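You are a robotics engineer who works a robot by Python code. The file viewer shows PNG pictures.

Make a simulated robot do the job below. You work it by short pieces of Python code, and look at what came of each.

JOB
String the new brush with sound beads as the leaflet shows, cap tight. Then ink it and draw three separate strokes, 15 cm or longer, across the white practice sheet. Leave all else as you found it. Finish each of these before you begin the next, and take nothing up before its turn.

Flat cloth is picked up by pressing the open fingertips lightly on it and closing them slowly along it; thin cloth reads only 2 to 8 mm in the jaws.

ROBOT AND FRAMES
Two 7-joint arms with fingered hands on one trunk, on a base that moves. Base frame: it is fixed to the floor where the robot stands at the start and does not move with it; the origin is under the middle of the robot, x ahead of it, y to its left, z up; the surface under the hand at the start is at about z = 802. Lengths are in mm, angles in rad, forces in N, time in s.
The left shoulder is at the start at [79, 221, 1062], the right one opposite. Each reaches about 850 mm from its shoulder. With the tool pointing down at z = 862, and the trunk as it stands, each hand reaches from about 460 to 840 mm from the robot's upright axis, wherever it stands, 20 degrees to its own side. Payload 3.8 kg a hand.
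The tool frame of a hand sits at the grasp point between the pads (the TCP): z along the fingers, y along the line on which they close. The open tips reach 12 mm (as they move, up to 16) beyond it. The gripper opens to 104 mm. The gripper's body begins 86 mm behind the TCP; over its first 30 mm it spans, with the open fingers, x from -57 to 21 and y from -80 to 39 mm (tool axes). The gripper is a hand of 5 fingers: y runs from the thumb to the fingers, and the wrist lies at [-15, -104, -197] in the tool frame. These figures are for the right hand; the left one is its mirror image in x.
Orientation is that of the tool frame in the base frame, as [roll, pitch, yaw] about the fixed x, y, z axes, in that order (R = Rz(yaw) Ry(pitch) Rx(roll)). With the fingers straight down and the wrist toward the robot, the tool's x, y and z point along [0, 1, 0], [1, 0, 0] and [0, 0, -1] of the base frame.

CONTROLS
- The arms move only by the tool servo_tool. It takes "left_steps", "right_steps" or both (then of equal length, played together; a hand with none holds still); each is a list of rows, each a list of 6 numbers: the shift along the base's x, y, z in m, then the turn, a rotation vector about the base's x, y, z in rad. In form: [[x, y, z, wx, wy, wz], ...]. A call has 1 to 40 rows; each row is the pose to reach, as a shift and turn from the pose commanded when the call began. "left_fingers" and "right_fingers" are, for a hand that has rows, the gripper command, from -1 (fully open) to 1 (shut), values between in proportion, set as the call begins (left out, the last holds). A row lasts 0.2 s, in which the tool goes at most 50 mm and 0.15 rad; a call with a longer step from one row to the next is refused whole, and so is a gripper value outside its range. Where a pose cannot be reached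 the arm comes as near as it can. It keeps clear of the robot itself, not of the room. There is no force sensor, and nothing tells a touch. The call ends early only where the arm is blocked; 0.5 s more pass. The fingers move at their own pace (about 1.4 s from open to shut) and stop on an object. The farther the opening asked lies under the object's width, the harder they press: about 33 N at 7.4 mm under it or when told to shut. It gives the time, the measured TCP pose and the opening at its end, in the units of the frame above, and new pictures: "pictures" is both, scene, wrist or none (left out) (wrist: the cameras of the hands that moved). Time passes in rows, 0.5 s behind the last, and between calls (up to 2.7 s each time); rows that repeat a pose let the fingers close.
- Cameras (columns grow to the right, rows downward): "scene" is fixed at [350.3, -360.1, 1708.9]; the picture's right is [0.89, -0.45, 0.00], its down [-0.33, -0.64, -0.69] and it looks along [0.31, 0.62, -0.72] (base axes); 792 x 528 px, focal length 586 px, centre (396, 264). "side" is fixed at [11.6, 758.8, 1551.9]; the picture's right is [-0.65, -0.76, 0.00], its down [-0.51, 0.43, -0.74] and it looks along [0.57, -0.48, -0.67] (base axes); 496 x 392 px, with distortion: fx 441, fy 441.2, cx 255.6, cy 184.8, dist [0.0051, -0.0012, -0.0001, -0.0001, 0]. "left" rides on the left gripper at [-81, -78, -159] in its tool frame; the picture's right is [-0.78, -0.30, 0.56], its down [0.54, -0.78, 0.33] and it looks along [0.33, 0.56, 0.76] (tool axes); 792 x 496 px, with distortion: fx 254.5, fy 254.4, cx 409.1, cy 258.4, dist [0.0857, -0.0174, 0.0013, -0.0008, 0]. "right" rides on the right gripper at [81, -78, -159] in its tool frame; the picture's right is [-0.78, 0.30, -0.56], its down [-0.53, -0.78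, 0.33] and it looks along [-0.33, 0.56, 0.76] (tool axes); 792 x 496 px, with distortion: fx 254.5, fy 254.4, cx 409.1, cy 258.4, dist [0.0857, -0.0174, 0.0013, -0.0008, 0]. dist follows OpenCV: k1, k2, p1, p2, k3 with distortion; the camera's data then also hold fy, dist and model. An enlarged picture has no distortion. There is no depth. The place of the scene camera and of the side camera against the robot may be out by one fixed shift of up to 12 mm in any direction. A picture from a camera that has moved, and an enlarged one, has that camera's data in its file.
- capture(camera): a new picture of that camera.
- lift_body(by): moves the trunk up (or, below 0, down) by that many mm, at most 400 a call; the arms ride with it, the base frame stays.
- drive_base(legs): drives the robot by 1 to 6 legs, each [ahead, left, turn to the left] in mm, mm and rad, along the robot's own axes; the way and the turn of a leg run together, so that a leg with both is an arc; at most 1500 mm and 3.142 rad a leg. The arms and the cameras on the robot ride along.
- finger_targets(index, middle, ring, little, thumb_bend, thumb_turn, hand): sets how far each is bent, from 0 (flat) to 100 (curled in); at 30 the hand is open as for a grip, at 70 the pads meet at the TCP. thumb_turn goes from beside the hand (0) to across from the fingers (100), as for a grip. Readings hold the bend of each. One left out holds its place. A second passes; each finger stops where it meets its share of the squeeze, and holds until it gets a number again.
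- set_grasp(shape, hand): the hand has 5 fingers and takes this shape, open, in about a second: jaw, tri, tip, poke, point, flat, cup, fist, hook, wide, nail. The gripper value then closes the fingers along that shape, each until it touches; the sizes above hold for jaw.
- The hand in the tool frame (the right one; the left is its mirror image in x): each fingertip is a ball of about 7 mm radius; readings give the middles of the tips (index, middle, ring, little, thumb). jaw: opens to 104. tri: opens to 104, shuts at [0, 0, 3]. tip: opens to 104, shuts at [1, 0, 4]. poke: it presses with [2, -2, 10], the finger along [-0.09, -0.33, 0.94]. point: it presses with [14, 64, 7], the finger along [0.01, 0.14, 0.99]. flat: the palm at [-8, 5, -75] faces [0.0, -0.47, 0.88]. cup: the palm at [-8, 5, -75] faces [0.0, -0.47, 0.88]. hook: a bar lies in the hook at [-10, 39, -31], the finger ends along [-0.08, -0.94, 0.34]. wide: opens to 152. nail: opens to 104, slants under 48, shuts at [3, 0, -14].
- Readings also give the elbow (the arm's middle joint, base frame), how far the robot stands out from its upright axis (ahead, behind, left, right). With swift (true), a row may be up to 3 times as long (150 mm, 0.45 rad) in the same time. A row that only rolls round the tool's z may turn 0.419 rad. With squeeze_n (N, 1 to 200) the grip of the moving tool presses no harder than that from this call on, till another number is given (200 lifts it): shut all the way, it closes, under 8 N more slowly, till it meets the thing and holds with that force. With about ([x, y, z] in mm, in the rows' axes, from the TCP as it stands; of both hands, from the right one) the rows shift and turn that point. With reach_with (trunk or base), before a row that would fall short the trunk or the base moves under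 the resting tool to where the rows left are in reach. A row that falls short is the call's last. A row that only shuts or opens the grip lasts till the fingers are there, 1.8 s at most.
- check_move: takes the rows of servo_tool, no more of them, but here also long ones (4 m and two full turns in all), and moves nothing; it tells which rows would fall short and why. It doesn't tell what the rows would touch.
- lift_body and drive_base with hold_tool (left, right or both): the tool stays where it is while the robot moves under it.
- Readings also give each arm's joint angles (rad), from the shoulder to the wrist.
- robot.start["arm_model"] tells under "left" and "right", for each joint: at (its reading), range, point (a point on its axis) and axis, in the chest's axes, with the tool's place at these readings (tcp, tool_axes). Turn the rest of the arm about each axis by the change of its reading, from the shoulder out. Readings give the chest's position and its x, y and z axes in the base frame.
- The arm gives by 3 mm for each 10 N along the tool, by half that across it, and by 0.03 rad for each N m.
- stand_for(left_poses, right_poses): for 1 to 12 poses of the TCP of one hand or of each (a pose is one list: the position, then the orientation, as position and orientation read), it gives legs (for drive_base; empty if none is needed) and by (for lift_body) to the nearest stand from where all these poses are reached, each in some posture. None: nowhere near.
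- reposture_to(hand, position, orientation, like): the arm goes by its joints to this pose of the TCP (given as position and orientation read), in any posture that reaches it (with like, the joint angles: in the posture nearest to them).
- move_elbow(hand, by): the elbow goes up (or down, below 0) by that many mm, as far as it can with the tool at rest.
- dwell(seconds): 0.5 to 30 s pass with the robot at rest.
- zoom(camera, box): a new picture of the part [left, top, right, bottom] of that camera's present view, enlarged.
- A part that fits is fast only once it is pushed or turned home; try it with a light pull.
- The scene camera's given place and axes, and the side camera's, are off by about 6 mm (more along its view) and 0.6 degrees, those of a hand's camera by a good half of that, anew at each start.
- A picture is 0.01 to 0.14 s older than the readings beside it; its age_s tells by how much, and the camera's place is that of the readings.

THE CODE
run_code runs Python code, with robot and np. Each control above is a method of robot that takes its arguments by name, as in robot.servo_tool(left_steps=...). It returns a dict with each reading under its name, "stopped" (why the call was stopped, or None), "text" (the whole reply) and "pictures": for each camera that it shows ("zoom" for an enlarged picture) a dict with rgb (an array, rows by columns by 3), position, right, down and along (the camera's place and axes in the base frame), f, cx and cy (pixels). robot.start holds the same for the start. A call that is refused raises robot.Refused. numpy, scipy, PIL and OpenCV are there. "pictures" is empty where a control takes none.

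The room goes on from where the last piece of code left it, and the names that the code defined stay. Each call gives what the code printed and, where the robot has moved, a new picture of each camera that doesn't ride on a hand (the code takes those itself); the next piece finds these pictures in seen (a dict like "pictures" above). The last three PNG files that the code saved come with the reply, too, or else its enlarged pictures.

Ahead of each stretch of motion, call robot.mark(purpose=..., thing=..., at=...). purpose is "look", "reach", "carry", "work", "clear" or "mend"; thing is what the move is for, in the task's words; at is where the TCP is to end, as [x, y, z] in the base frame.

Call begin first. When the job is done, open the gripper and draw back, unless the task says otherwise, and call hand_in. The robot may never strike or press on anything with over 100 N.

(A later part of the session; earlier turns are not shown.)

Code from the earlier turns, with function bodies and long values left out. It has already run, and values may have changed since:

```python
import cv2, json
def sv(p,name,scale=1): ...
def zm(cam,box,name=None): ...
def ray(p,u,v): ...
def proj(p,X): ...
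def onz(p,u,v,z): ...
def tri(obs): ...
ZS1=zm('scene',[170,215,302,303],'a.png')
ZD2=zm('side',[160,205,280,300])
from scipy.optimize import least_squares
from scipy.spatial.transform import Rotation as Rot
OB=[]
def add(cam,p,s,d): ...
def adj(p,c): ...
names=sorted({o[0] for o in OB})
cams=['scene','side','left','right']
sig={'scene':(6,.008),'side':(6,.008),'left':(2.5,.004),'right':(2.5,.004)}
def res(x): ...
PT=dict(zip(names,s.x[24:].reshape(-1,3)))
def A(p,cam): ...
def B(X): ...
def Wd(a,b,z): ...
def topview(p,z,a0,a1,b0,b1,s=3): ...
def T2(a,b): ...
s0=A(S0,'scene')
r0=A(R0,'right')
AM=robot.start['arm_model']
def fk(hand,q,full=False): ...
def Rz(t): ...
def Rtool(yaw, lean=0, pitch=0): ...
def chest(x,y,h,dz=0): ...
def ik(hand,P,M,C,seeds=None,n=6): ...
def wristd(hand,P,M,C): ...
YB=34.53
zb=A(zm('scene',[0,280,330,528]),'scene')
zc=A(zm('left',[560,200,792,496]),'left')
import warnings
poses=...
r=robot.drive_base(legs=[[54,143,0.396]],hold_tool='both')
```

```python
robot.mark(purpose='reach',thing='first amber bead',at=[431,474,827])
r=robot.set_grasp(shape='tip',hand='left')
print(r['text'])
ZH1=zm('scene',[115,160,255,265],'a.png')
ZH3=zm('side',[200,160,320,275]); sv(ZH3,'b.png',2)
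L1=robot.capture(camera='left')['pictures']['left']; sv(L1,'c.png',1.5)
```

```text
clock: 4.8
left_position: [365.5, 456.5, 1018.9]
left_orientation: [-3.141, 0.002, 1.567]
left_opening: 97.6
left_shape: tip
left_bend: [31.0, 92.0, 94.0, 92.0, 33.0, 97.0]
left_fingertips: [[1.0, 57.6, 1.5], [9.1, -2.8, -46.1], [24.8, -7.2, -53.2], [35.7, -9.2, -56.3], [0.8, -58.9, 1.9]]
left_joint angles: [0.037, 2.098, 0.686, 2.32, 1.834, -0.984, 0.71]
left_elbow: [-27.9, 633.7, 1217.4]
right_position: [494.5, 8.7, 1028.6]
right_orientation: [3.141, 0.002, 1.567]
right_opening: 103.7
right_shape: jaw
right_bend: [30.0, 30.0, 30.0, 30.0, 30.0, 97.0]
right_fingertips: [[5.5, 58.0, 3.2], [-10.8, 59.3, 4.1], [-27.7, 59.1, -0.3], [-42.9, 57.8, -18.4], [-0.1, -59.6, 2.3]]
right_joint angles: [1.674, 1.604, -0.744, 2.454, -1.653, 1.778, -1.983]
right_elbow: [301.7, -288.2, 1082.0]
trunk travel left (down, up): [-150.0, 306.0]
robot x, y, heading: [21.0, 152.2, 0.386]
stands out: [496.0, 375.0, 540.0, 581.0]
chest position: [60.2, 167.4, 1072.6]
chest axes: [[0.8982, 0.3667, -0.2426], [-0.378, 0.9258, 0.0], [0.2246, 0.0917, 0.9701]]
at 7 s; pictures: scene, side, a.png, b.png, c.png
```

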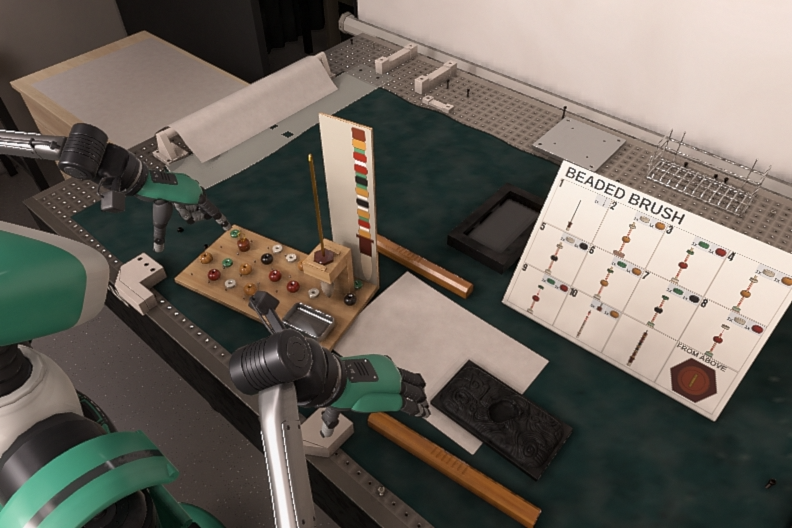

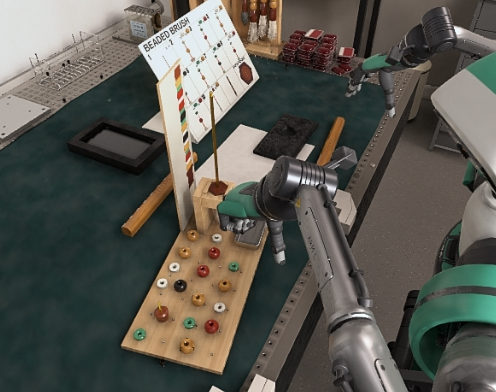

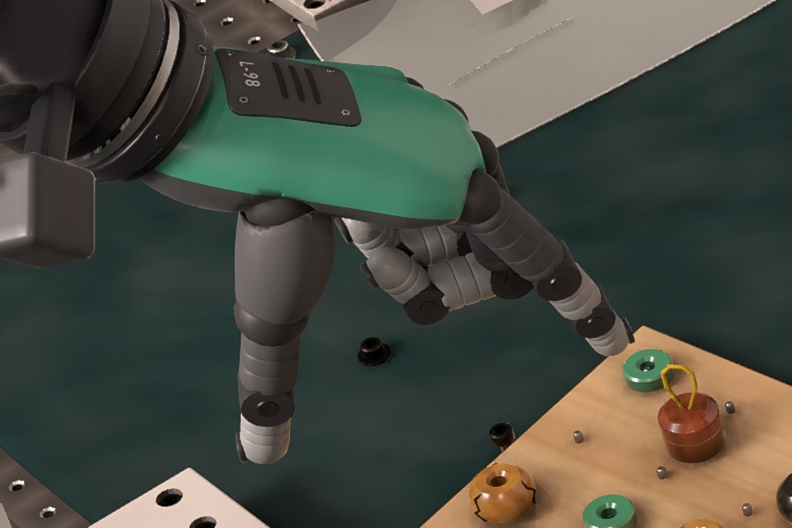

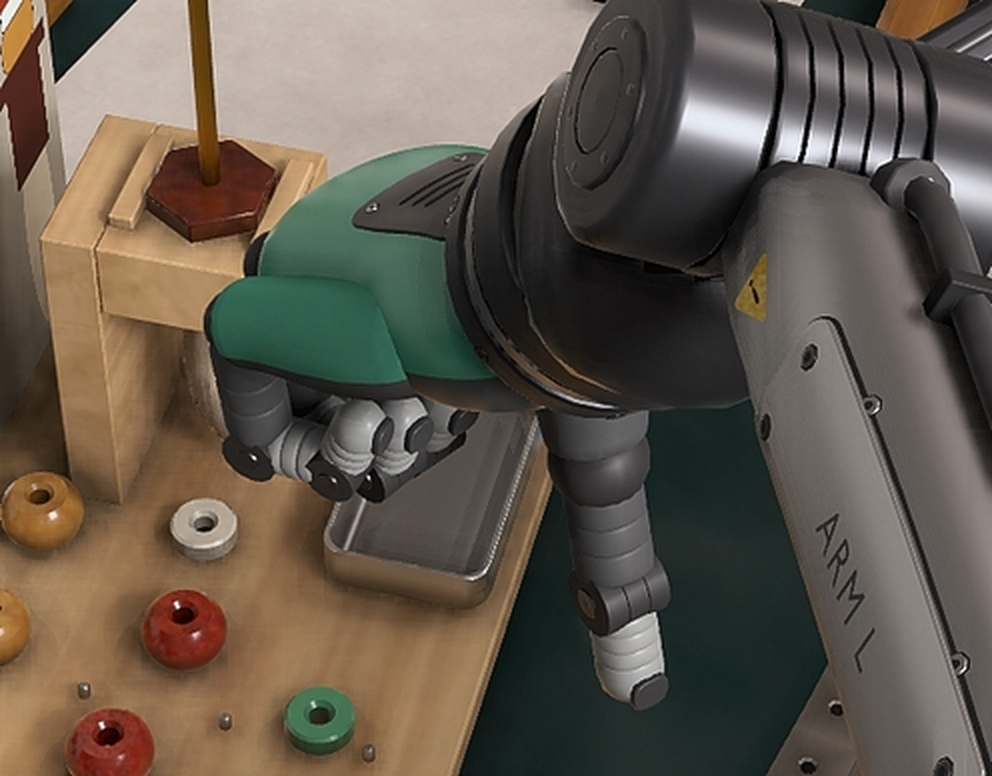

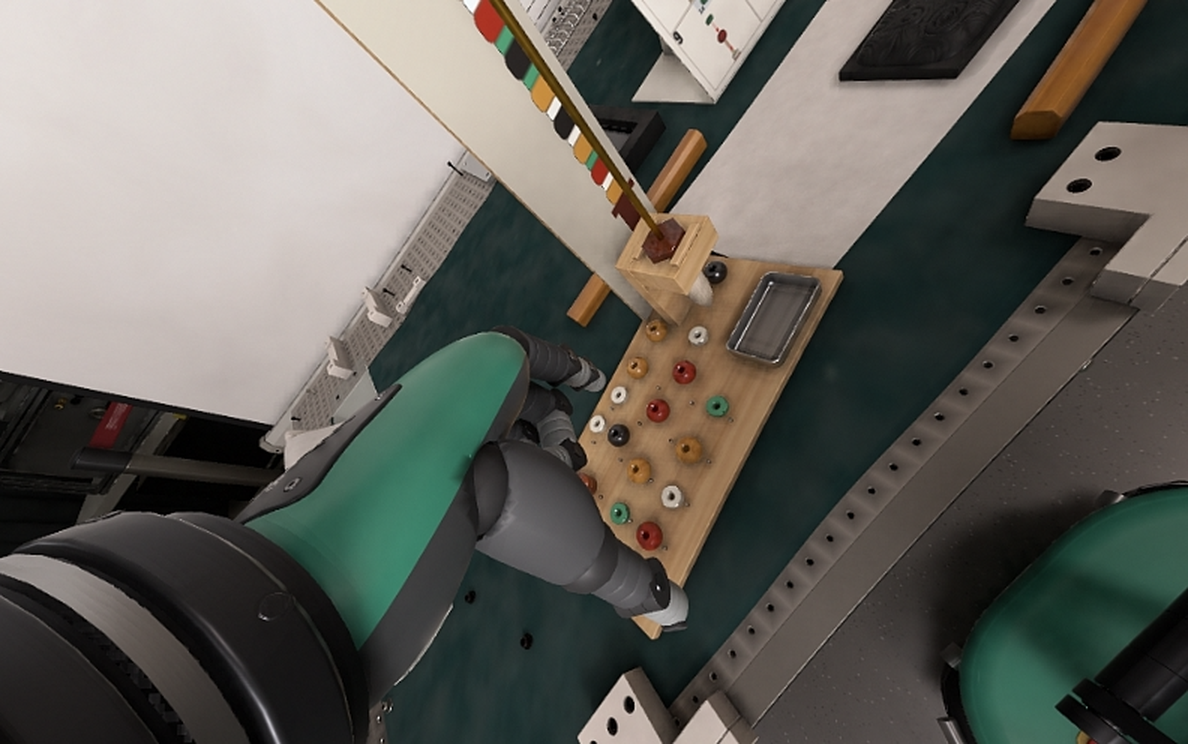

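```python
LAST=r
def pose(h,r=None):
    r=r or LAST
    return np.array(r[h+'_position'],float),Rot.from_euler('xyz',r[h+'_orientation']).as_matrix()
def onplane(p,u,v,P0,n):
    o,d=ray(p,u,v); return o+d*((P0-o)@n)/(d@n)
P,M=pose('left'); h1=A(ZH1,'scene')
for n,uv,x in [('thumb tip',(263,443),1),('thumb IP',(268,408),-8),('thumb MP',(270,325),0),('thumb base',(283,215),0),('idx tip',(611,338),1),('idx DIP',(596,322),-7),('idx PIP',(558,281),-8),('idx MCP',(485,195),-3),('mid DIP',(426,306),1),('mid PIP',(512,285),1),('mid tip',(366,228),9)]:
    print(n,M.T@(onplane(h1,*uv,P+M[:,0]*x,M[:,0])-P))
h3=A(ZH3,'side')
for n,uv,x in [('lit PIP',(249,460),50),('lit DIP',(331,482),46),('lit tip',(350,430),36),('ring DIP',(372,485),34),('thumb tip',(630,680),1),('thumb IP',(588,602),9)]:
    print(n,M.T@(onplane(h3,uv[0]/2,uv[1]/2,P+M[:,0]*x,M[:,0])-P))
CMD={h:pose(h) for h in('left','right')}
def rows_for(h,wps,vmax=45,wmax=0.14):
    # wps: list of (P,M[,vmax]); straight pieces
    P0,M0=CMD[h]; rows=[]; Pa,Ma=P0,M0
    for w in wps:
        Pb,Mb=np.array(w[0],float),w[1]; v=w[2] if len(w)>2 else vmax
        rv=Rot.from_matrix(Mb@Ma.T).as_rotvec()
        n=max(1,int(np.ceil(max(np.linalg.norm(Pb-Pa)/v,np.linalg.norm(rv)/wmax)-1e-6)))
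        for i in range(1,n+1):
            Pi=Pa+(Pb-Pa)*i/n; Mi=Rot.from_rotvec(rv*i/n).as_matrix()@Ma
            rows.append(list((Pi-P0)/1000)+list(Rot.from_matrix(Mi@M0.T).as_rotvec()))
        Pa,Ma=Pb,Mb
    return [[float(x) for x in r_] for r_ in rows]
M1=Rtool(20)
rows=rows_for('left',[(Wd(-150,-57,880),M1),(Wd(-150,-57,832),M1),(Wd(-150,-57,900),M1),(Wd(-100,-40,1150),M1),(Wd(0,0,1195),M1)])
print(len(rows)); print(robot.check_move(left_steps=rows)['text'])
```

```text
thumb tip [  1.   -63.54   4.2 ]
thumb IP [ -8.   -57.48 -17.02]
thumb MP [ -0.   -47.81 -43.3 ]
thumb base [  0.   -32.18 -83.76]
idx tip [ 1.   54.93  4.71]
idx DIP [ -7.    50.87 -10.75]
idx PIP [ -8.    42.54 -33.28]
idx MCP [ -3.    28.46 -71.85]
mid DIP [  1.     0.06 -31.81]
mid PIP [  1.    28.45 -29.99]
mid tip [  9.    -9.7  -63.23]
lit PIP [ 50.    9.3 -45.8]
lit DIP [ 46.   -15.56 -56.6 ]
lit tip [ 36.    -9.9  -61.48]
ring DIP [ 34.   -14.51 -46.08]
thumb tip [  1.   -65.23   0.82]
thumb IP [  9.   -58.75 -26.96]
17
left hand would fall short: row 15, 16, 17 (row 15: joint 2 at its end (1 is at the shoulder); short by 15.0 mm and 0.0 rad; another posture of the arm reaches the last pose; with reach_with the robot looks for a place from which the rows are in reach)
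left fingertips at the last pose, as now bent (base frame): [[618.0, 403.0, 1193.0], [557.0, 391.0, 1242.0], [548.0, 404.0, 1250.0], [543.0, 414.0, 1257.0], [507.0, 363.0, 1193.0]]
at 10 s; pictures: scene, side
```

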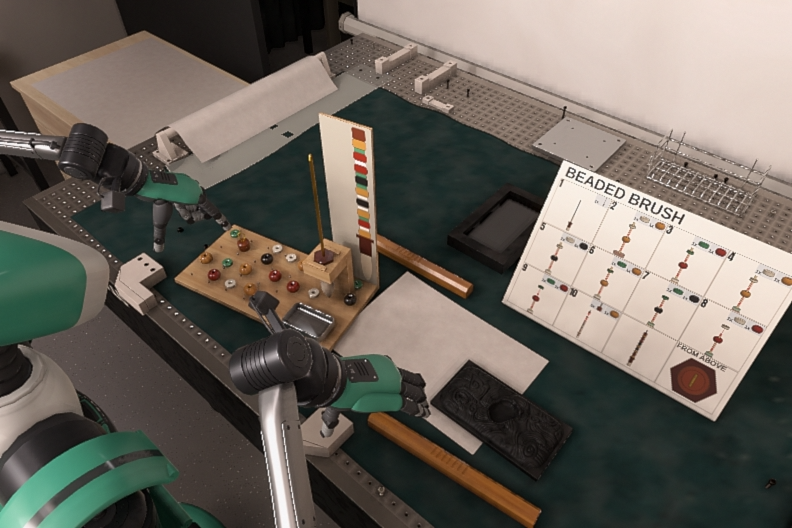

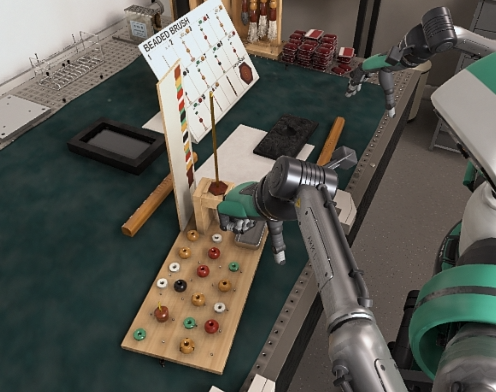

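```python
def Cnow(r=None):
    r=r or LAST; return np.array(r['chest position']),np.array(r['chest axes']).T
C=Cnow(); q0=np.array(LAST['left_joint angles'])
def ik_near(hand,P,M,C,qs,w=0.3):
    cp,cr=C; Pl=cr.T@(np.array(P)-cp); Ml=cr.T@M; rg=np.array(AM[hand]['range'])
    def f(q):
        p,m=fk(hand,q); return np.r_[(p-Pl),Rot.from_matrix(m@Ml.T).as_rotvec()*200,w*(q-qs)]
    s=least_squares(f,np.clip(qs,rg[:,0]+1e-3,rg[:,1]-1e-3),bounds=(rg[:,0],rg[:,1])); return s.x,np.linalg.norm(s.fun[:6])
for Pt,Mt in [(Wd(-150,-57,900),Rtool(15)),(Wd(-160,-57,940),Rtool(15))]:
  for qs in ([1.3,1.1,-1.1,2.1,1.0,-1.3,0.9],[0.7,1.1,-0.3,2.1,1.3,-1.4,0.7],[1.0,1.2,-0.7,2.1,1.3,-1.3,0.7]):
    q1,e=ik_near('left',Pt,Mt,C,np.array(qs)); print(q1,round(e,2),'elbow',C[0]+C[1]@fk('left',q1,True)[2][3])
    out=[]
    for t in np.linspace(0,1,7):
        p,m=fk('left',q0+(q1-q0)*t); out.append(B(C[0]+C[1]@p).round().astype(int).tolist())
    print('   ',out)
```

```text
[ 1.44  1.   -1.06  2.24  0.98 -1.5   1.  ] 0.0 elbow [  83.77  666.35 1010.84]
    [[-173, -122, 1020], [-243, -86, 1016], [-283, -67, 993], [-286, -57, 960], [-255, -51, 930], [-204, -52, 910], [-150, -57, 900]]
[ 1.07  0.8  -0.66  2.24  0.8  -1.71  0.83] 0.0 elbow [ 99.56 635.14 933.86]
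    [[-173, -122, 1020], [-245, -85, 1014], [-289, -65, 988], [-298, -54, 952], [-271, -48, 920], [-218, -48, 901], [-150, -57, 900]]
[ 1.24  0.92 -0.85  2.24  0.9  -1.6   0.92] 0.0 elbow [ 90.43 655.09 974.2 ]
    [[-173, -122, 1020], [-243, -86, 1015], [-285, -67, 991], [-291, -56, 957], [-263, -50, 925], [-211, -50, 906], [-150, -57, 900]]
[ 1.52  1.01 -1.01  2.23  1.08 -1.56  0.96] 0.0 elbow [  83.41  668.89 1026.26]
    [[-173, -122, 1020], [-243, -88, 1022], [-283, -71, 1006], [-286, -61, 981], [-258, -55, 958], [-210, -53, 944], [-160, -57, 940]]
[ 1.17  0.81 -0.62  2.23  0.9  -1.78  0.82] 0.0 elbow [108.28 641.34 953.59]
    [[-173, -122, 1020], [-244, -87, 1021], [-289, -69, 1002], [-298, -58, 974], [-273, -51, 948], [-223, -49, 936], [-160, -57, 940]]
[ 1.33  0.93 -0.8   2.23  1.01 -1.66  0.9 ] 0.0 elbow [ 94.11 659.36 992.35]
    [[-173, -122, 1020], [-243, -88, 1021], [-285, -70, 1004], [-292, -60, 978], [-265, -53, 953], [-217, -52, 940], [-160, -57, 940]]
at 10 s; pictures: none, as the robot has not moved
```

```python
s1=A(ZS1,'scene')
PINS=np.array([B(onz(s1,*uv,823))[:2] for uv in [(307,190),(406,233),(508,277),(613,322),(720,369),(488,155),(588,197),(691,241),(131,353),(233,401),(337,449),(444,498),(321,316),(425,361),(531,408),(639,457)]])
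PINS=np.vstack([PINS,[B(onz(A(ZD2,'side'),668/2,543/2,823))[:2]]])
print(PINS.round(0).tolist())
for yaw in (-10,5,20,35):
  for lean in (0,10,20):
    P=Wd(0,0,1190); M=Rtool(yaw,lean); q,e,mg=ik('left',P,M,C,seeds=[np.array([2.4,.4,-1.4,1.3,1.5,-1.6,1.0])])
    print(yaw,lean,int(wristd('left',P,M,C)),round(e,1),q,round(mg.min(),2))
```

```text
[[-288.0, 14.0], [-242.0, 14.0], [-197.0, 14.0], [-151.0, 14.0], [-105.0, 14.0], [-242.0, 60.0], [-197.0, 59.0], [-151.0, 59.0], [-287.0, -78.0], [-241.0, -78.0], [-196.0, -78.0], [-151.0, -78.0], [-242.0, -33.0], [-196.0, -32.0], [-151.0, -32.0], [-105.0, -32.0], [-105.0, -78.0]]
-10 0 556 0.0 [ 2.34  0.32 -1.35  1.13  1.67 -1.5   0.33] 0.51
-10 10 560 0.0 [ 2.28  0.35 -1.29  1.09  1.75 -1.48  0.36] 0.53
-10 20 563 0.0 [ 2.21  0.38 -1.22  1.07  1.82 -1.46  0.38] 0.54
5 0 551 0.0 [ 2.39  0.3  -1.43  1.16  1.59 -1.54  0.61] 0.47
5 10 546 0.0 [ 2.33  0.37 -1.35  1.19  1.64 -1.49  0.66] 0.52
5 20 541 0.0 [ 2.25  0.44 -1.27  1.23  1.69 -1.43  0.72] 0.58
20 0 553 0.0 [ 2.46  0.25 -1.52  1.15  1.56 -1.6   0.86] 0.41
20 10 540 0.0 [ 2.39  0.35 -1.43  1.23  1.57 -1.53  0.95] 0.47
20 20 525 0.0 [ 2.3   0.44 -1.34  1.32  1.57 -1.46  1.03] 0.55
35 0 562 0.0 [ 2.52  0.17 -1.62  1.08  1.57 -1.68  1.08] 0.33
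35 10 541 0.0 [ 2.46  0.3  -1.52  1.22  1.54 -1.6   1.21] 0.4
35 20 519 0.0 [ 2.38  0.41 -1.42  1.36  1.5  -1.52  1.33] 0.48
at 10 s; pictures: none, as the robot has not moved
```

```python
LOG=[]
def short(r,h):
    P,M=pose(h,r)
    print(h,'t',r['clock'],'B',B(P),'W',P,'open',r[h+'_opening'],'tips',r[h+'_fingertips'][0],r[h+'_fingertips'][4],'q',r[h+'_joint angles'],'stop',r['stopped'])
M1=Rtool(-3); Pt=Wd(-150,-57,895)
q1,e=ik_near('left',Pt,M1,C,np.array([1.5,1.1,-1.1,2.2,1.1,-1.4,0.7])); print(q1,e)
r=LAST=robot.reposture_to(hand='left',position=[float(x) for x in Pt],orientation=[float(x) for x in Rot.from_matrix(M1).as_euler('xyz')],like=[float(x) for x in q1])
print(r['text'])
CMD['left']=(Pt,M1)
L2=robot.capture(camera='left')['pictures']['left']; sv(L2,'a.png',1.5)
ZL3=zm('left',[330,160,560,400]); sv(ZL3,'b.png',1.5)
```

```text
[ 1.46  1.09 -1.09  2.2   1.15 -1.27  0.64] 0.00012699088947385511
clock: 14.8
left_position: [432.4, 474.1, 894.0]
left_orientation: [-3.139, -0.004, 1.522]
left_opening: 97.6
left_shape: tip
left_bend: [31.0, 93.0, 95.0, 96.0, 30.0, 97.0]
left_fingertips: [[1.0, 57.6, 1.5], [8.8, -2.6, -46.9], [25.1, -6.0, -54.5], [36.1, -8.9, -62.1], [-0.7, -60.0, 1.6]]
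left_joint angles: [1.422, 1.079, -1.047, 2.208, 1.14, -1.295, 0.644]
left_elbow: [61.8, 669.3, 1014.4]
right_position: [494.5, 8.7, 1028.5]
right_orientation: [3.141, 0.004, 1.567]
right_opening: 103.7
right_shape: jaw
right_bend: [30.0, 30.0, 30.0, 30.0, 30.0, 97.0]
right_fingertips: [[5.5, 58.0, 3.2], [-10.8, 59.3, 4.1], [-27.7, 59.1, -0.3], [-42.9, 57.8, -18.4], [-0.1, -59.6, 2.3]]
right_joint angles: [1.674, 1.604, -0.74, 2.452, -1.653, 1.78, -1.983]
right_elbow: [303.5, -285.5, 1077.3]
trunk travel left (down, up): [-150.0, 306.0]
robot x, y, heading: [21.0, 152.2, 0.386]
stands out: [563.0, 375.0, 539.0, 581.0]
chest position: [60.5, 167.6, 1072.1]
chest axes: [[0.898, 0.3666, -0.2434], [-0.378, 0.9258, 0.0], [0.2253, 0.092, 0.9699]]
at 17 s; pictures: scene, side, a.png, b.png
```

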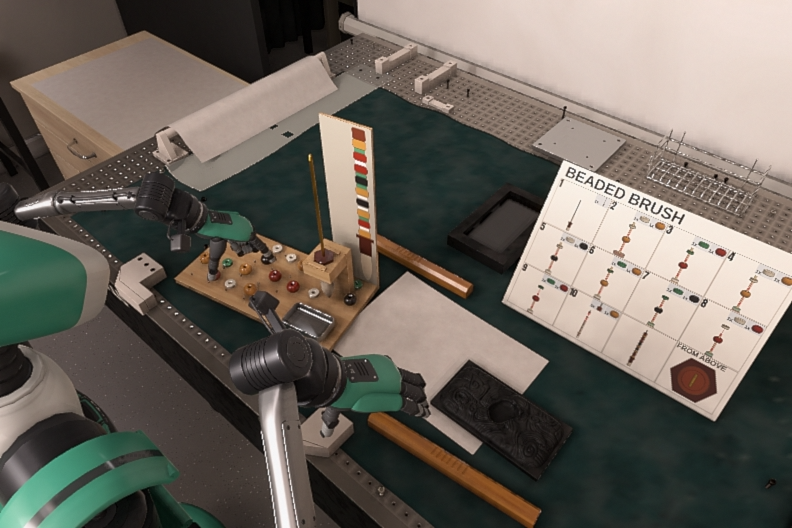

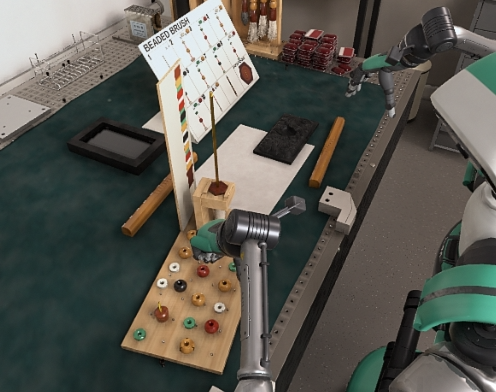

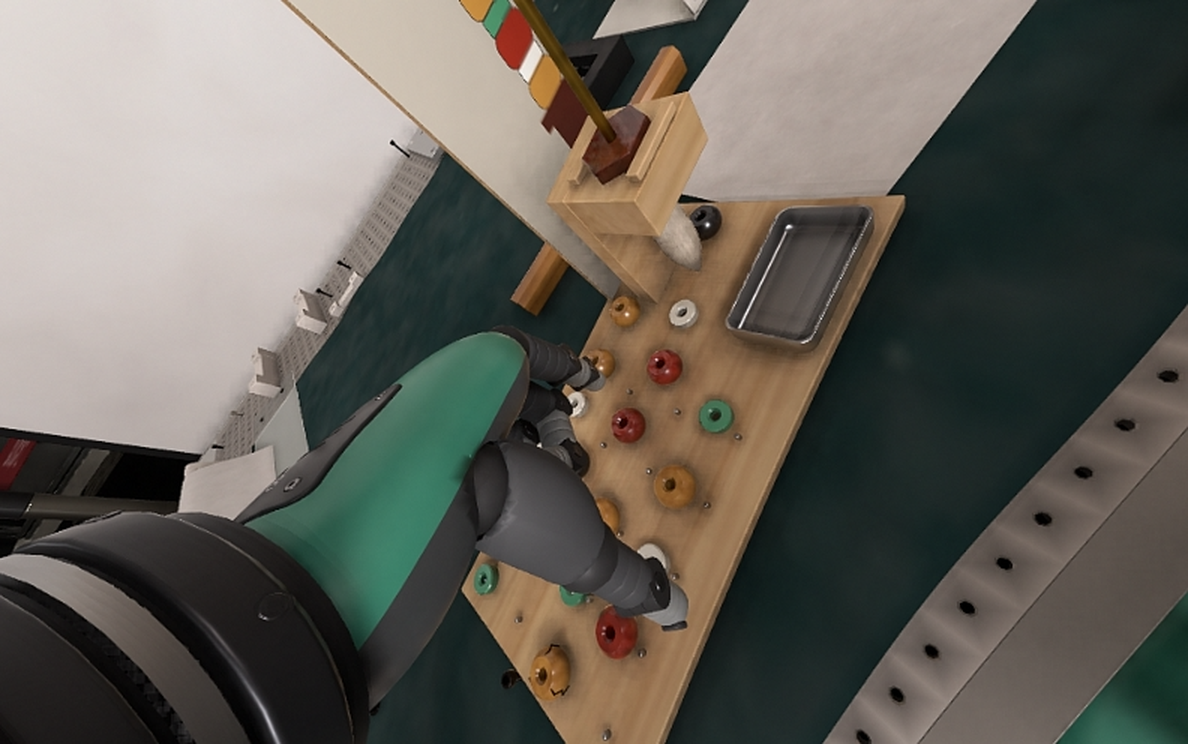

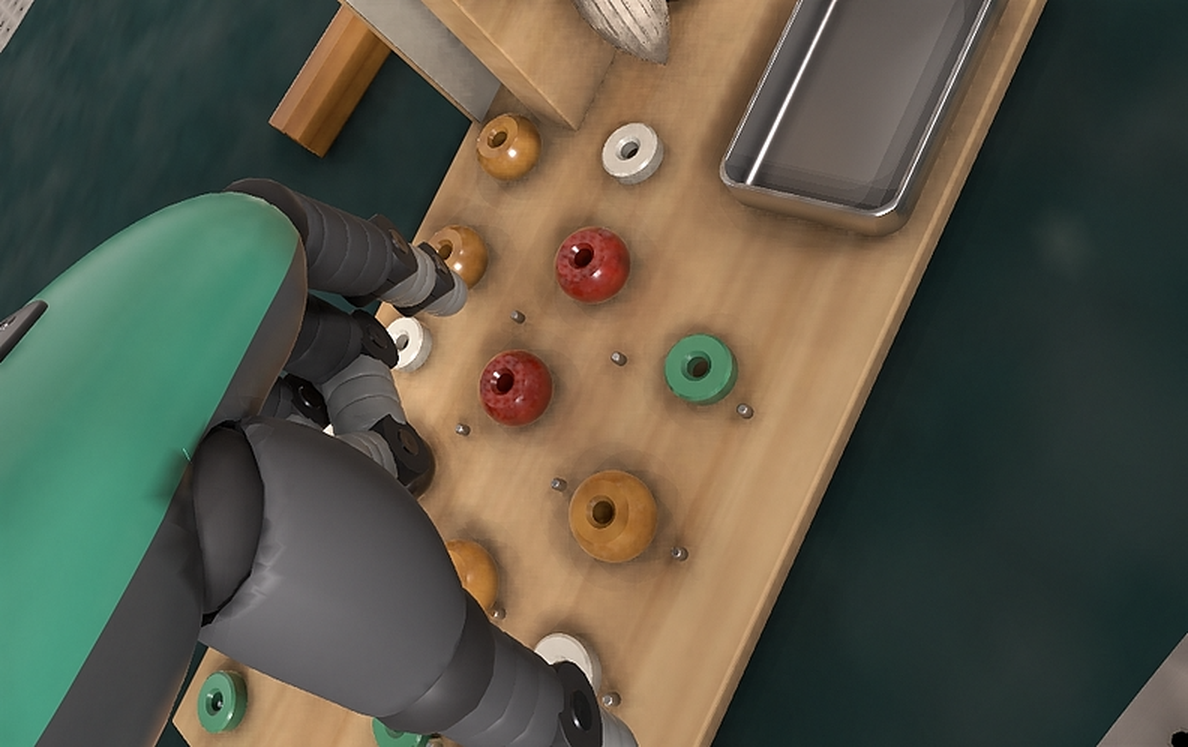

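```python
add('left',ZL3,1.5,dict(A4=(497,138),W4=(627,150),R3=(581,256),R2=(503,381),G3=(698,366),A2=(602,512),G1=(217,700),postNL=(577,130),cardLb=(478,122)))
HE={}  # corrections in the camera's own axes
def adj2(p,c):
    F=np.array([p['right'],p['down'],p['along']],float).T
    u,_,vt=np.linalg.svd(F); F=u@vt
    q=dict(p); q['position']=np.array(p['position'])+F@c[:3]; F2=F@Rot.from_rotvec(c[3:]).as_matrix()
    q['right'],q['down'],q['along']=F2.T
    return q
TOOLOBS=[] # (cam,pic,u,v,world point)
def solve():
    global HE,PT,names
    cnt={}
    for o in OB: cnt[o[0]]=cnt.get(o[0],0)+1
    names=sorted(n for n in cnt if cnt[n]>1); O=[o for o in OB if o[0] in names]
    def prep(p,u,v):
        F=np.array([p['right'],p['down'],p['along']],float).T; uu,_,vt=np.linalg.svd(F); F=uu@vt
        o,d=ray(p,u,v); return o,F,F.T@d
    pre=[prep(*o[2:5]) for o in O]+[prep(*o[1:4]) for o in TOOLOBS]
    Oo=np.array([p[0] for p in pre]); Fs=np.array([p[1] for p in pre]); ds=np.array([p[2] for p in pre])
    ci=np.array([cams.index(o[1]) for o in O]+[cams.index(o[0]) for o in TOOLOBS]); pi=np.array([names.index(o[0]) for o in O])
    Xt=np.array([o[4] for o in TOOLOBS]).reshape(-1,3)
    zs=[(names.index(n),g) for g,ns in enumerate([['G1','G2','G3','G4','W1','W2','W3','W4'],['A1','A2','A3','A4','Ac','K1','K2','R1','R2','R3']]) for n in ns]
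    zi=np.array([z[0] for z in zs]); zg=np.array([z[1] for z in zs])
    def f(x,raw=False):
        Cc=x[:24].reshape(4,6); P=x[26:].reshape(-1,3)
        Rm=Rot.from_rotvec(Cc[:,3:]).as_matrix()
        o=Oo+np.einsum('nij,nj->ni',Fs,Cc[ci,:3]); d=np.einsum('nij,njk,nk->ni',Fs,Rm[ci],ds)
        e=np.cross(np.vstack([P[pi],Xt])-o,d)
        if raw: return np.linalg.norm(e,axis=1)
        pr=np.concatenate([np.r_[Cc[i,:3]/sig[c][0],Cc[i,3:]/sig[c][1]] for i,c in enumerate(cams)])
        return np.r_[e.ravel()/0.4,pr,(P[zi,2]-x[24:26][zg])/0.2]
    x0=np.r_[np.concatenate([HE.get(c,np.zeros(6)) for c in cams]),827.5,836.8,np.array([PT[n] if n in PT else tri([(o[2],o[3],o[4]) for o in O if o[0]==n])[0] for n in names]).ravel()]
    s=least_squares(f,x0,loss='soft_l1',x_scale='jac')
    HE=dict(zip(cams,s.x[:24].reshape(4,6))); PT.update(dict(zip(names,s.x[26:].reshape(-1,3))))
    e=f(s.x,True)
    for c in cams: print(c,HE[c][:3],np.degrees(HE[c][3:]))
    print('tops',s.x[24:26],'rms',np.sqrt((e**2).mean()).round(2),'worst',[(([o[0]+':'+o[1] for o in O]+['tool']*len(TOOLOBS))[i],round(e[i],2)) for i in np.argsort(-e)[:5]])
def A(p,cam): return adj2(p,HE[cam])
solve()
for n in ['A2','W1','G4','tip','rod0','bNL','shFL']: print(n,PT[n],B(PT[n]))
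```

```text
scene [-4.56 -0.11  7.33] [ 0.24 -0.62 -0.  ]
side [ -0.45   2.06 -11.53] [-0.25  0.6   0.12]
left [-0.61 -3.3  -2.1 ] [-0.11  0.26 -0.07]
right [-3.14  0.53  1.07] [-0.52  0.08 -0.18]
tops [826.36 835.8 ] rms 0.33 worst [('cardLb:left', np.float64(0.74)), ('postNL:left', np.float64(0.73)), ('postNL:left', np.float64(0.71)), ('G3:left', np.float64(0.68)), ('cardLb:left', np.float64(0.62))]
A2 [429.17 474.67 835.8 ] [-151.74  -58.65  835.8 ]
W1 [398.39 510.96 826.36] [-199.08  -63.45  826.36]
G4 [627.82 393.06 826.33] [ 28.08  58.75 826.33]
tip [ 562.8   383.65 1166.45] [  -1.01   -0.15 1166.45]
rod0 [562.38 383.55 945.16] [ -1.17  -0.55 945.16]
bNL [299.74 582.01 818.56] [-313.54 -104.44  818.56]
shFL [744.5  393.36 803.77] [ 93.98 155.05 803.77]
at 17 s; pictures: none, as the robot has not moved
```

```python
def gv(w): return float(np.clip(1-2*w/104.,-1,1))
def go(h,wps,w=None,vmax=45,wmax=0.14,hold=0,quiet=False,**kw):
    global LAST
    rows=rows_for(h,wps,vmax,wmax); rows+= [rows[-1]]*hold
    a={h+'_steps':rows}
    if w is not None: a[h+'_fingers']=gv(w)
    r=LAST=robot.servo_tool(**a,**kw)
    CMD[h]=(np.array(wps[-1][0],float),wps[-1][1])
    if r['stopped']: print('STOPPED',r['text']); CMD[h]=pose(h)
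    elif not quiet: short(r,h)
    return r
def zat(cam,X,half,name=None,scale=1,marks=()):
    p=robot.capture(camera=cam)['pictures'][cam]; u,v=proj(A(p,cam),X)
    Hh,Ww=p['rgb'].shape[:2]; hw=half*Ww/Hh
    u=np.clip(u,hw,Ww-hw); v=np.clip(v,half,Hh-half)
    z=robot.zoom(camera=cam,box=[int(round(u-hw)),int(round(v-half)),int(round(u+hw)),int(round(v+half))])['pictures']['zoom']
    z['cam']=cam
    if name: sv(draw(z,marks,scale),name)
    return z
def draw(z,marks=(),scale=1):
    im=cv2.resize(z['rgb'],None,fx=scale,fy=scale,interpolation=cv2.INTER_CUBIC) if scale!=1 else z['rgb'].copy()
    a=A(z,z['cam'])
    for m in marks:
        kind=m[0]
        if kind=='ball':
            c=proj(a,m[1])*scale; dist=np.linalg.norm(m[1]-a['position']); d=(m[1]-a['position'])/dist
            u_=np.cross(d,[0,0,1.]); u_/=np.linalg.norm(u_); v_=np.cross(d,u_)
            pts=[m[1]+m[2]*(np.cos(t)*u_+np.sin(t)*v_) for t in np.linspace(0,2*np.pi,24,endpoint=False)]
        elif kind=='ring':
            pts=[m[1]+m[2]*np.array([np.cos(t),np.sin(t),0]) for t in np.linspace(0,2*np.pi,24,endpoint=False)]
        else: pts=m[1]
        for q in np.atleast_2d(proj(a,pts)): cv2.circle(im,(int(round(q[0]*scale*8-4)),int(round(q[1]*scale*8-4))),8,(0,255,255) if kind!='ball' else (255,0,255),-1,cv2.LINE_AA,3)
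    return im
def tipsW(h,r=None):
    r=r or LAST; P,M=pose(h,r); return P+np.array(r[h+'_fingertips'])@M.T
X=PT['A2'].copy()
go('left',[(np.array([X[0],X[1],848]),M1,25)],w=40,hold=2)
T=tipsW('left')
mk=[('ball',T[0],7),('ball',T[4],7),('ring',X,5),('ring',X,9.8)]
Z1=zat('left',np.array([X[0],X[1],840]),45,'a.png',1.5,mk)
Z2=zat('scene',np.array([X[0],X[1],860]),44,'b.png',1.5,mk)
```

```text
left t 19.9 B [-152.52  -56.38  846.9 ] W [430.6 476.6 846.9] open 39.4 tips [-0.9, 22.5, 2.8] [-0.3, -28.3, 3.4] q [1.321, 1.101, -1.094, 2.215, 1.031, -1.199, 0.656] stop None
at 20 s; pictures: scene, side, a.png, b.png
```

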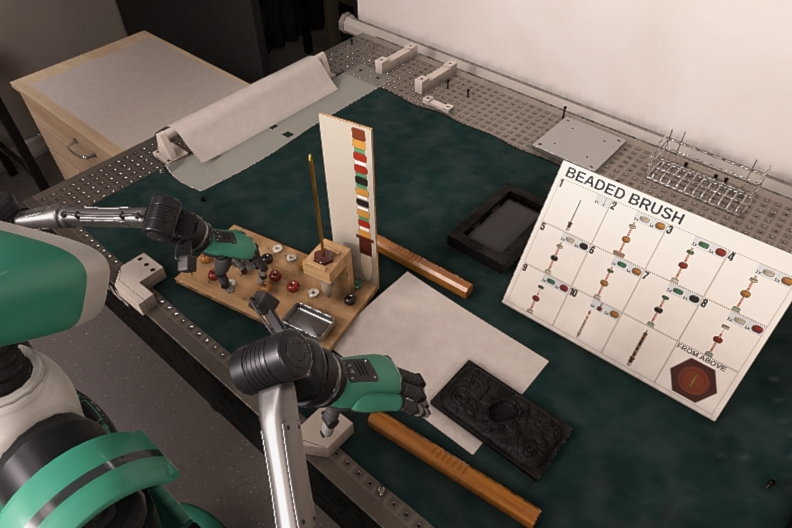

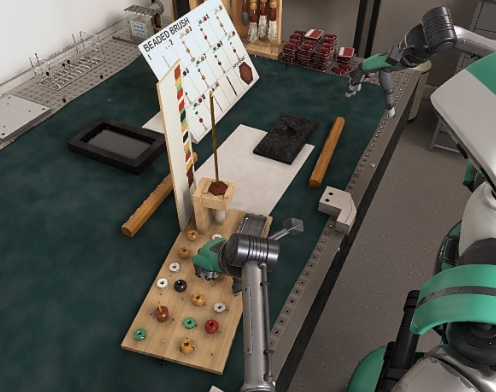

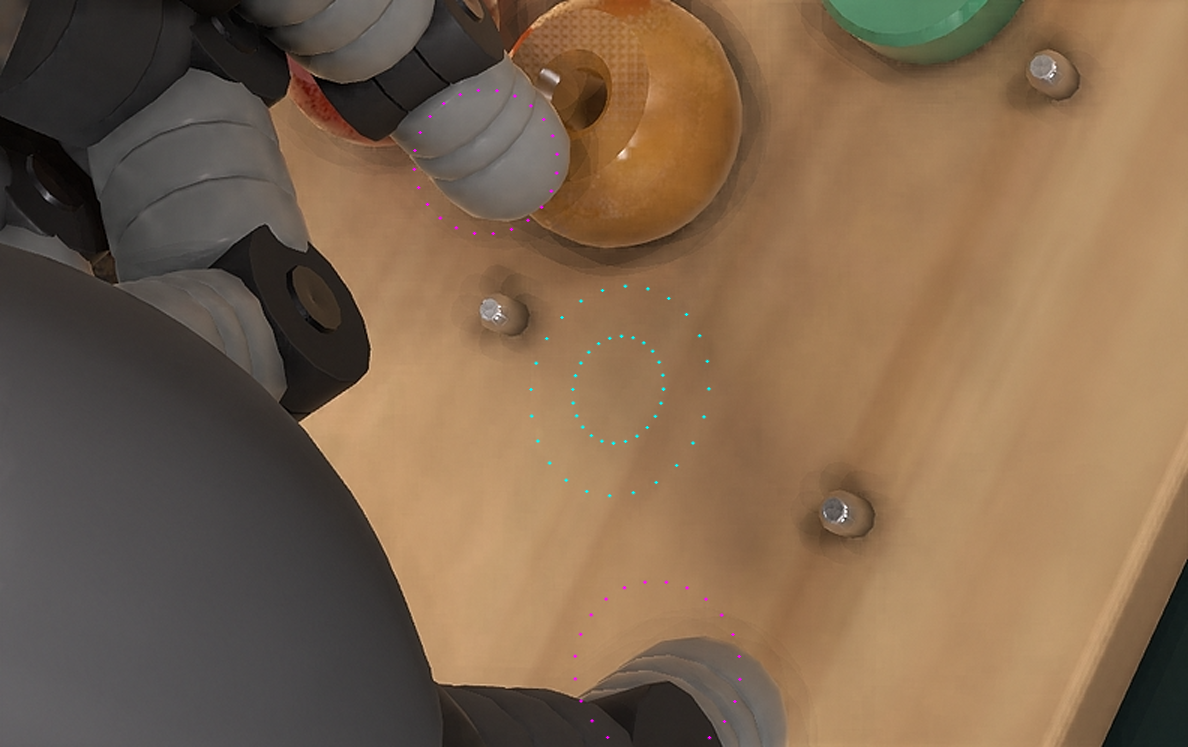

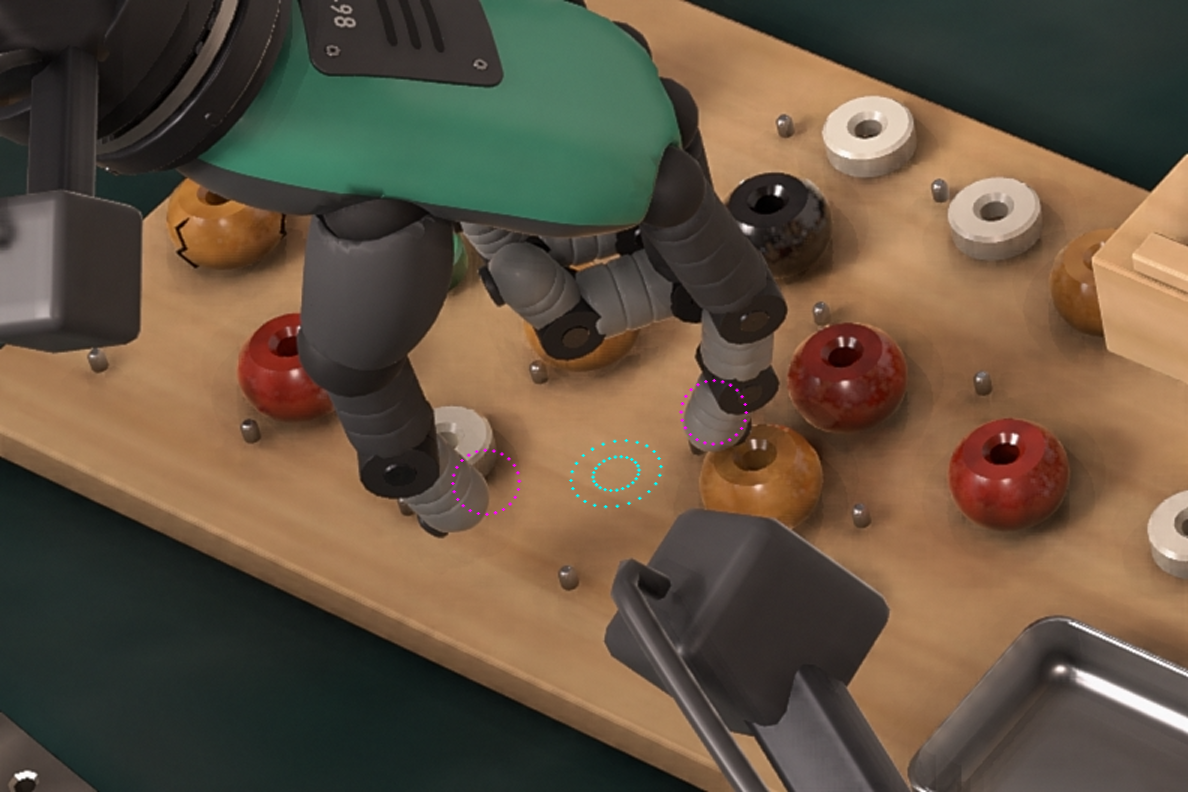

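```python
print(LAST['text'][:700])
c=robot.capture(camera='left'); print(c['text'][:800]); print(c.keys())
sv(c['pictures']['left'],'c.png',1.5)
Z1=zat('left',np.array([X[0]+5,X[1],840]),70,'a.png',1.5,mk)
Z2=zat('scene',np.array([X[0],X[1],850]),22,'b.png',1.5,mk)
```

```text
clock: 19.9
left_position: [430.6, 476.6, 846.9]
left_orientation: [-3.139, -0.002, 1.523]
left_opening: 39.4
left_shape: tip
left_bend: [59.0, 93.0, 95.0, 96.0, 54.0, 100.0]
left_fingertips: [[-0.9, 22.5, 2.8], [9.4, -3.0, -48.1], [25.0, -7.1, -56.0], [36.1, -8.9, -62.1], [-0.3, -28.3, 3.4]]
left_joint angles: [1.321, 1.101, -1.094, 2.215, 1.031, -1.199, 0.656]
left_elbow: [52.3, 672.1, 1001.1]
right_position: [494.6, 8.8, 1028.6]
right_orientation: [3.141, 0.004, 1.567]
right_opening: 103.7
right_shape: jaw
right_bend: [30.0, 30.0, 30.0, 30.0, 30.0, 97.0]
right_fingertips: [[5.5, 58.0, 3.2], [-10.8, 59.3, 4.1], [-27.7, 59.1, -0.3], [-42.9, 57.8, -18.4], [-0.1, -59.6, 2.3]]
right_joint angl
taken
dict_keys(['stopped', 'text', 'taken', 'pictures'])
at 20 s; pictures: c.png, a.png, b.png
```

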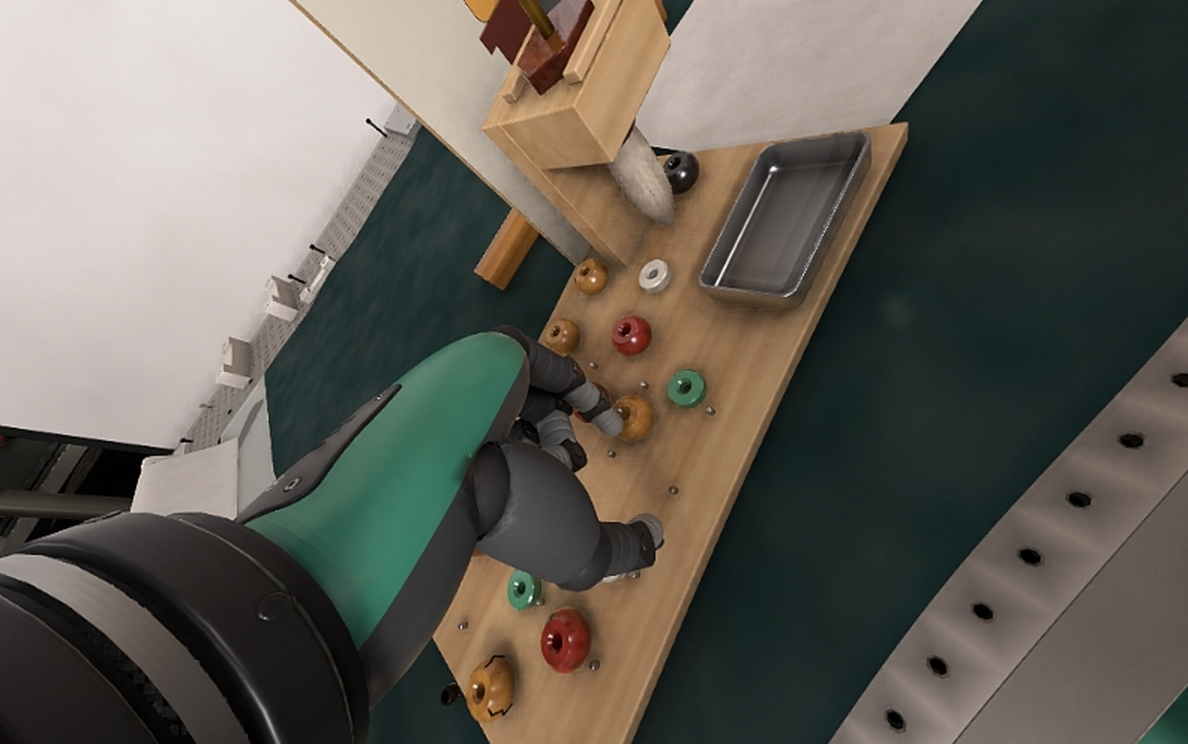

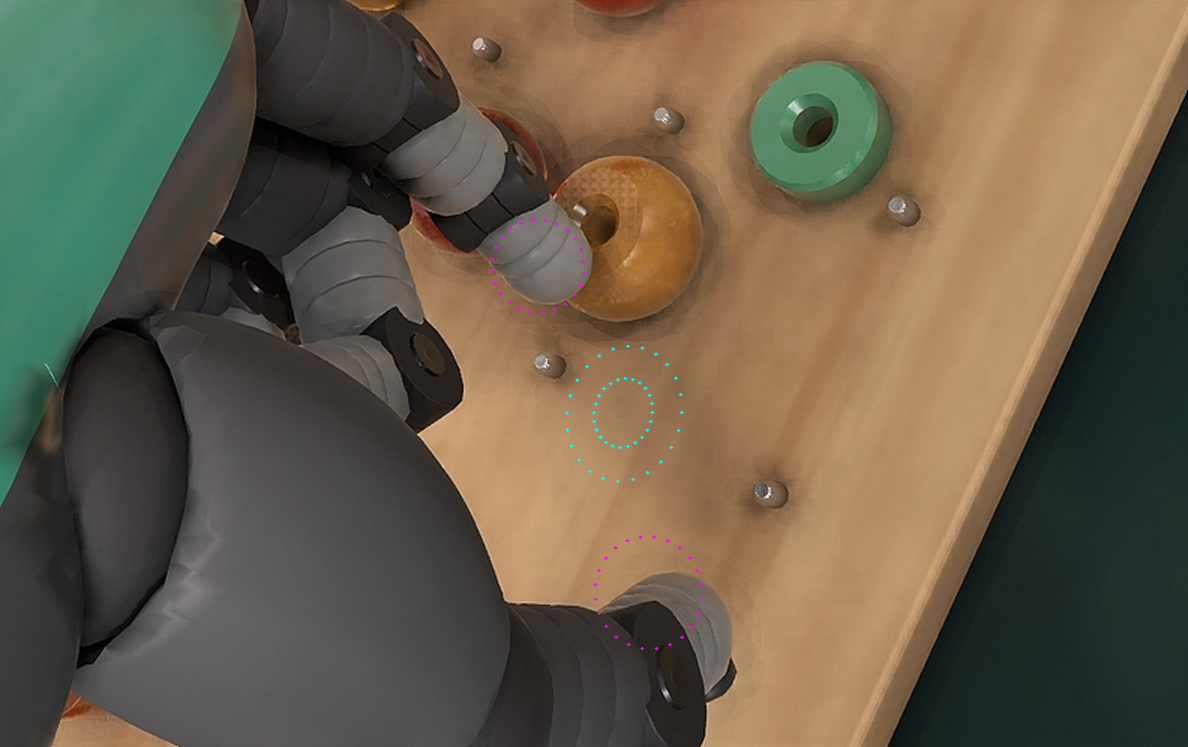

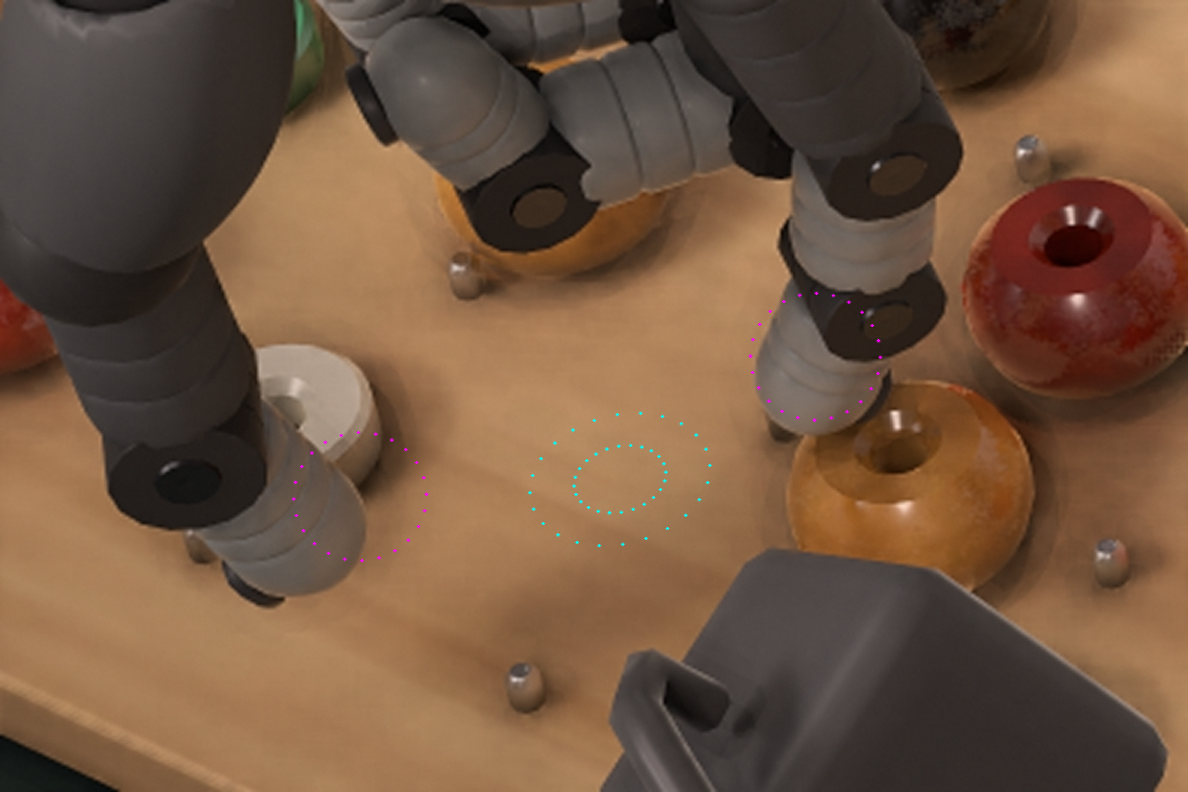

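```python
r=LAST=robot.dwell(seconds=0.5); short(r,'left'); print(r['left_bend'])
T=tipsW('left'); mk=[('ball',T[0],7),('ball',T[4],7)]
print(onz(A(Z1,'left'),595/1.5,220/1.5,835.8),onz(A(Z2,'scene'),897/1.5,444/1.5,835.8))
Z1=zat('left',np.array([X[0]+5,X[1],840]),70,'a.png',1.5,mk)
Z2=zat('scene',np.array([X[0],X[1],850]),22,'b.png',1.5,mk)
```

```text
left t 20.4 B [-152.47  -56.3   847.1 ] W [430.7 476.6 847.1] open 41.1 tips [-0.1, 26.9, 3.8] [-0.3, -28.3, 3.4] q [1.321, 1.101, -1.094, 2.215, 1.031, -1.199, 0.656] stop None
[54.0, 93.0, 95.0, 96.0, 54.0, 100.0]
[459.04 466.39 835.8 ] [458.11 465.79 835.8 ]
at 20 s; pictures: scene, side, a.png, b.png
```

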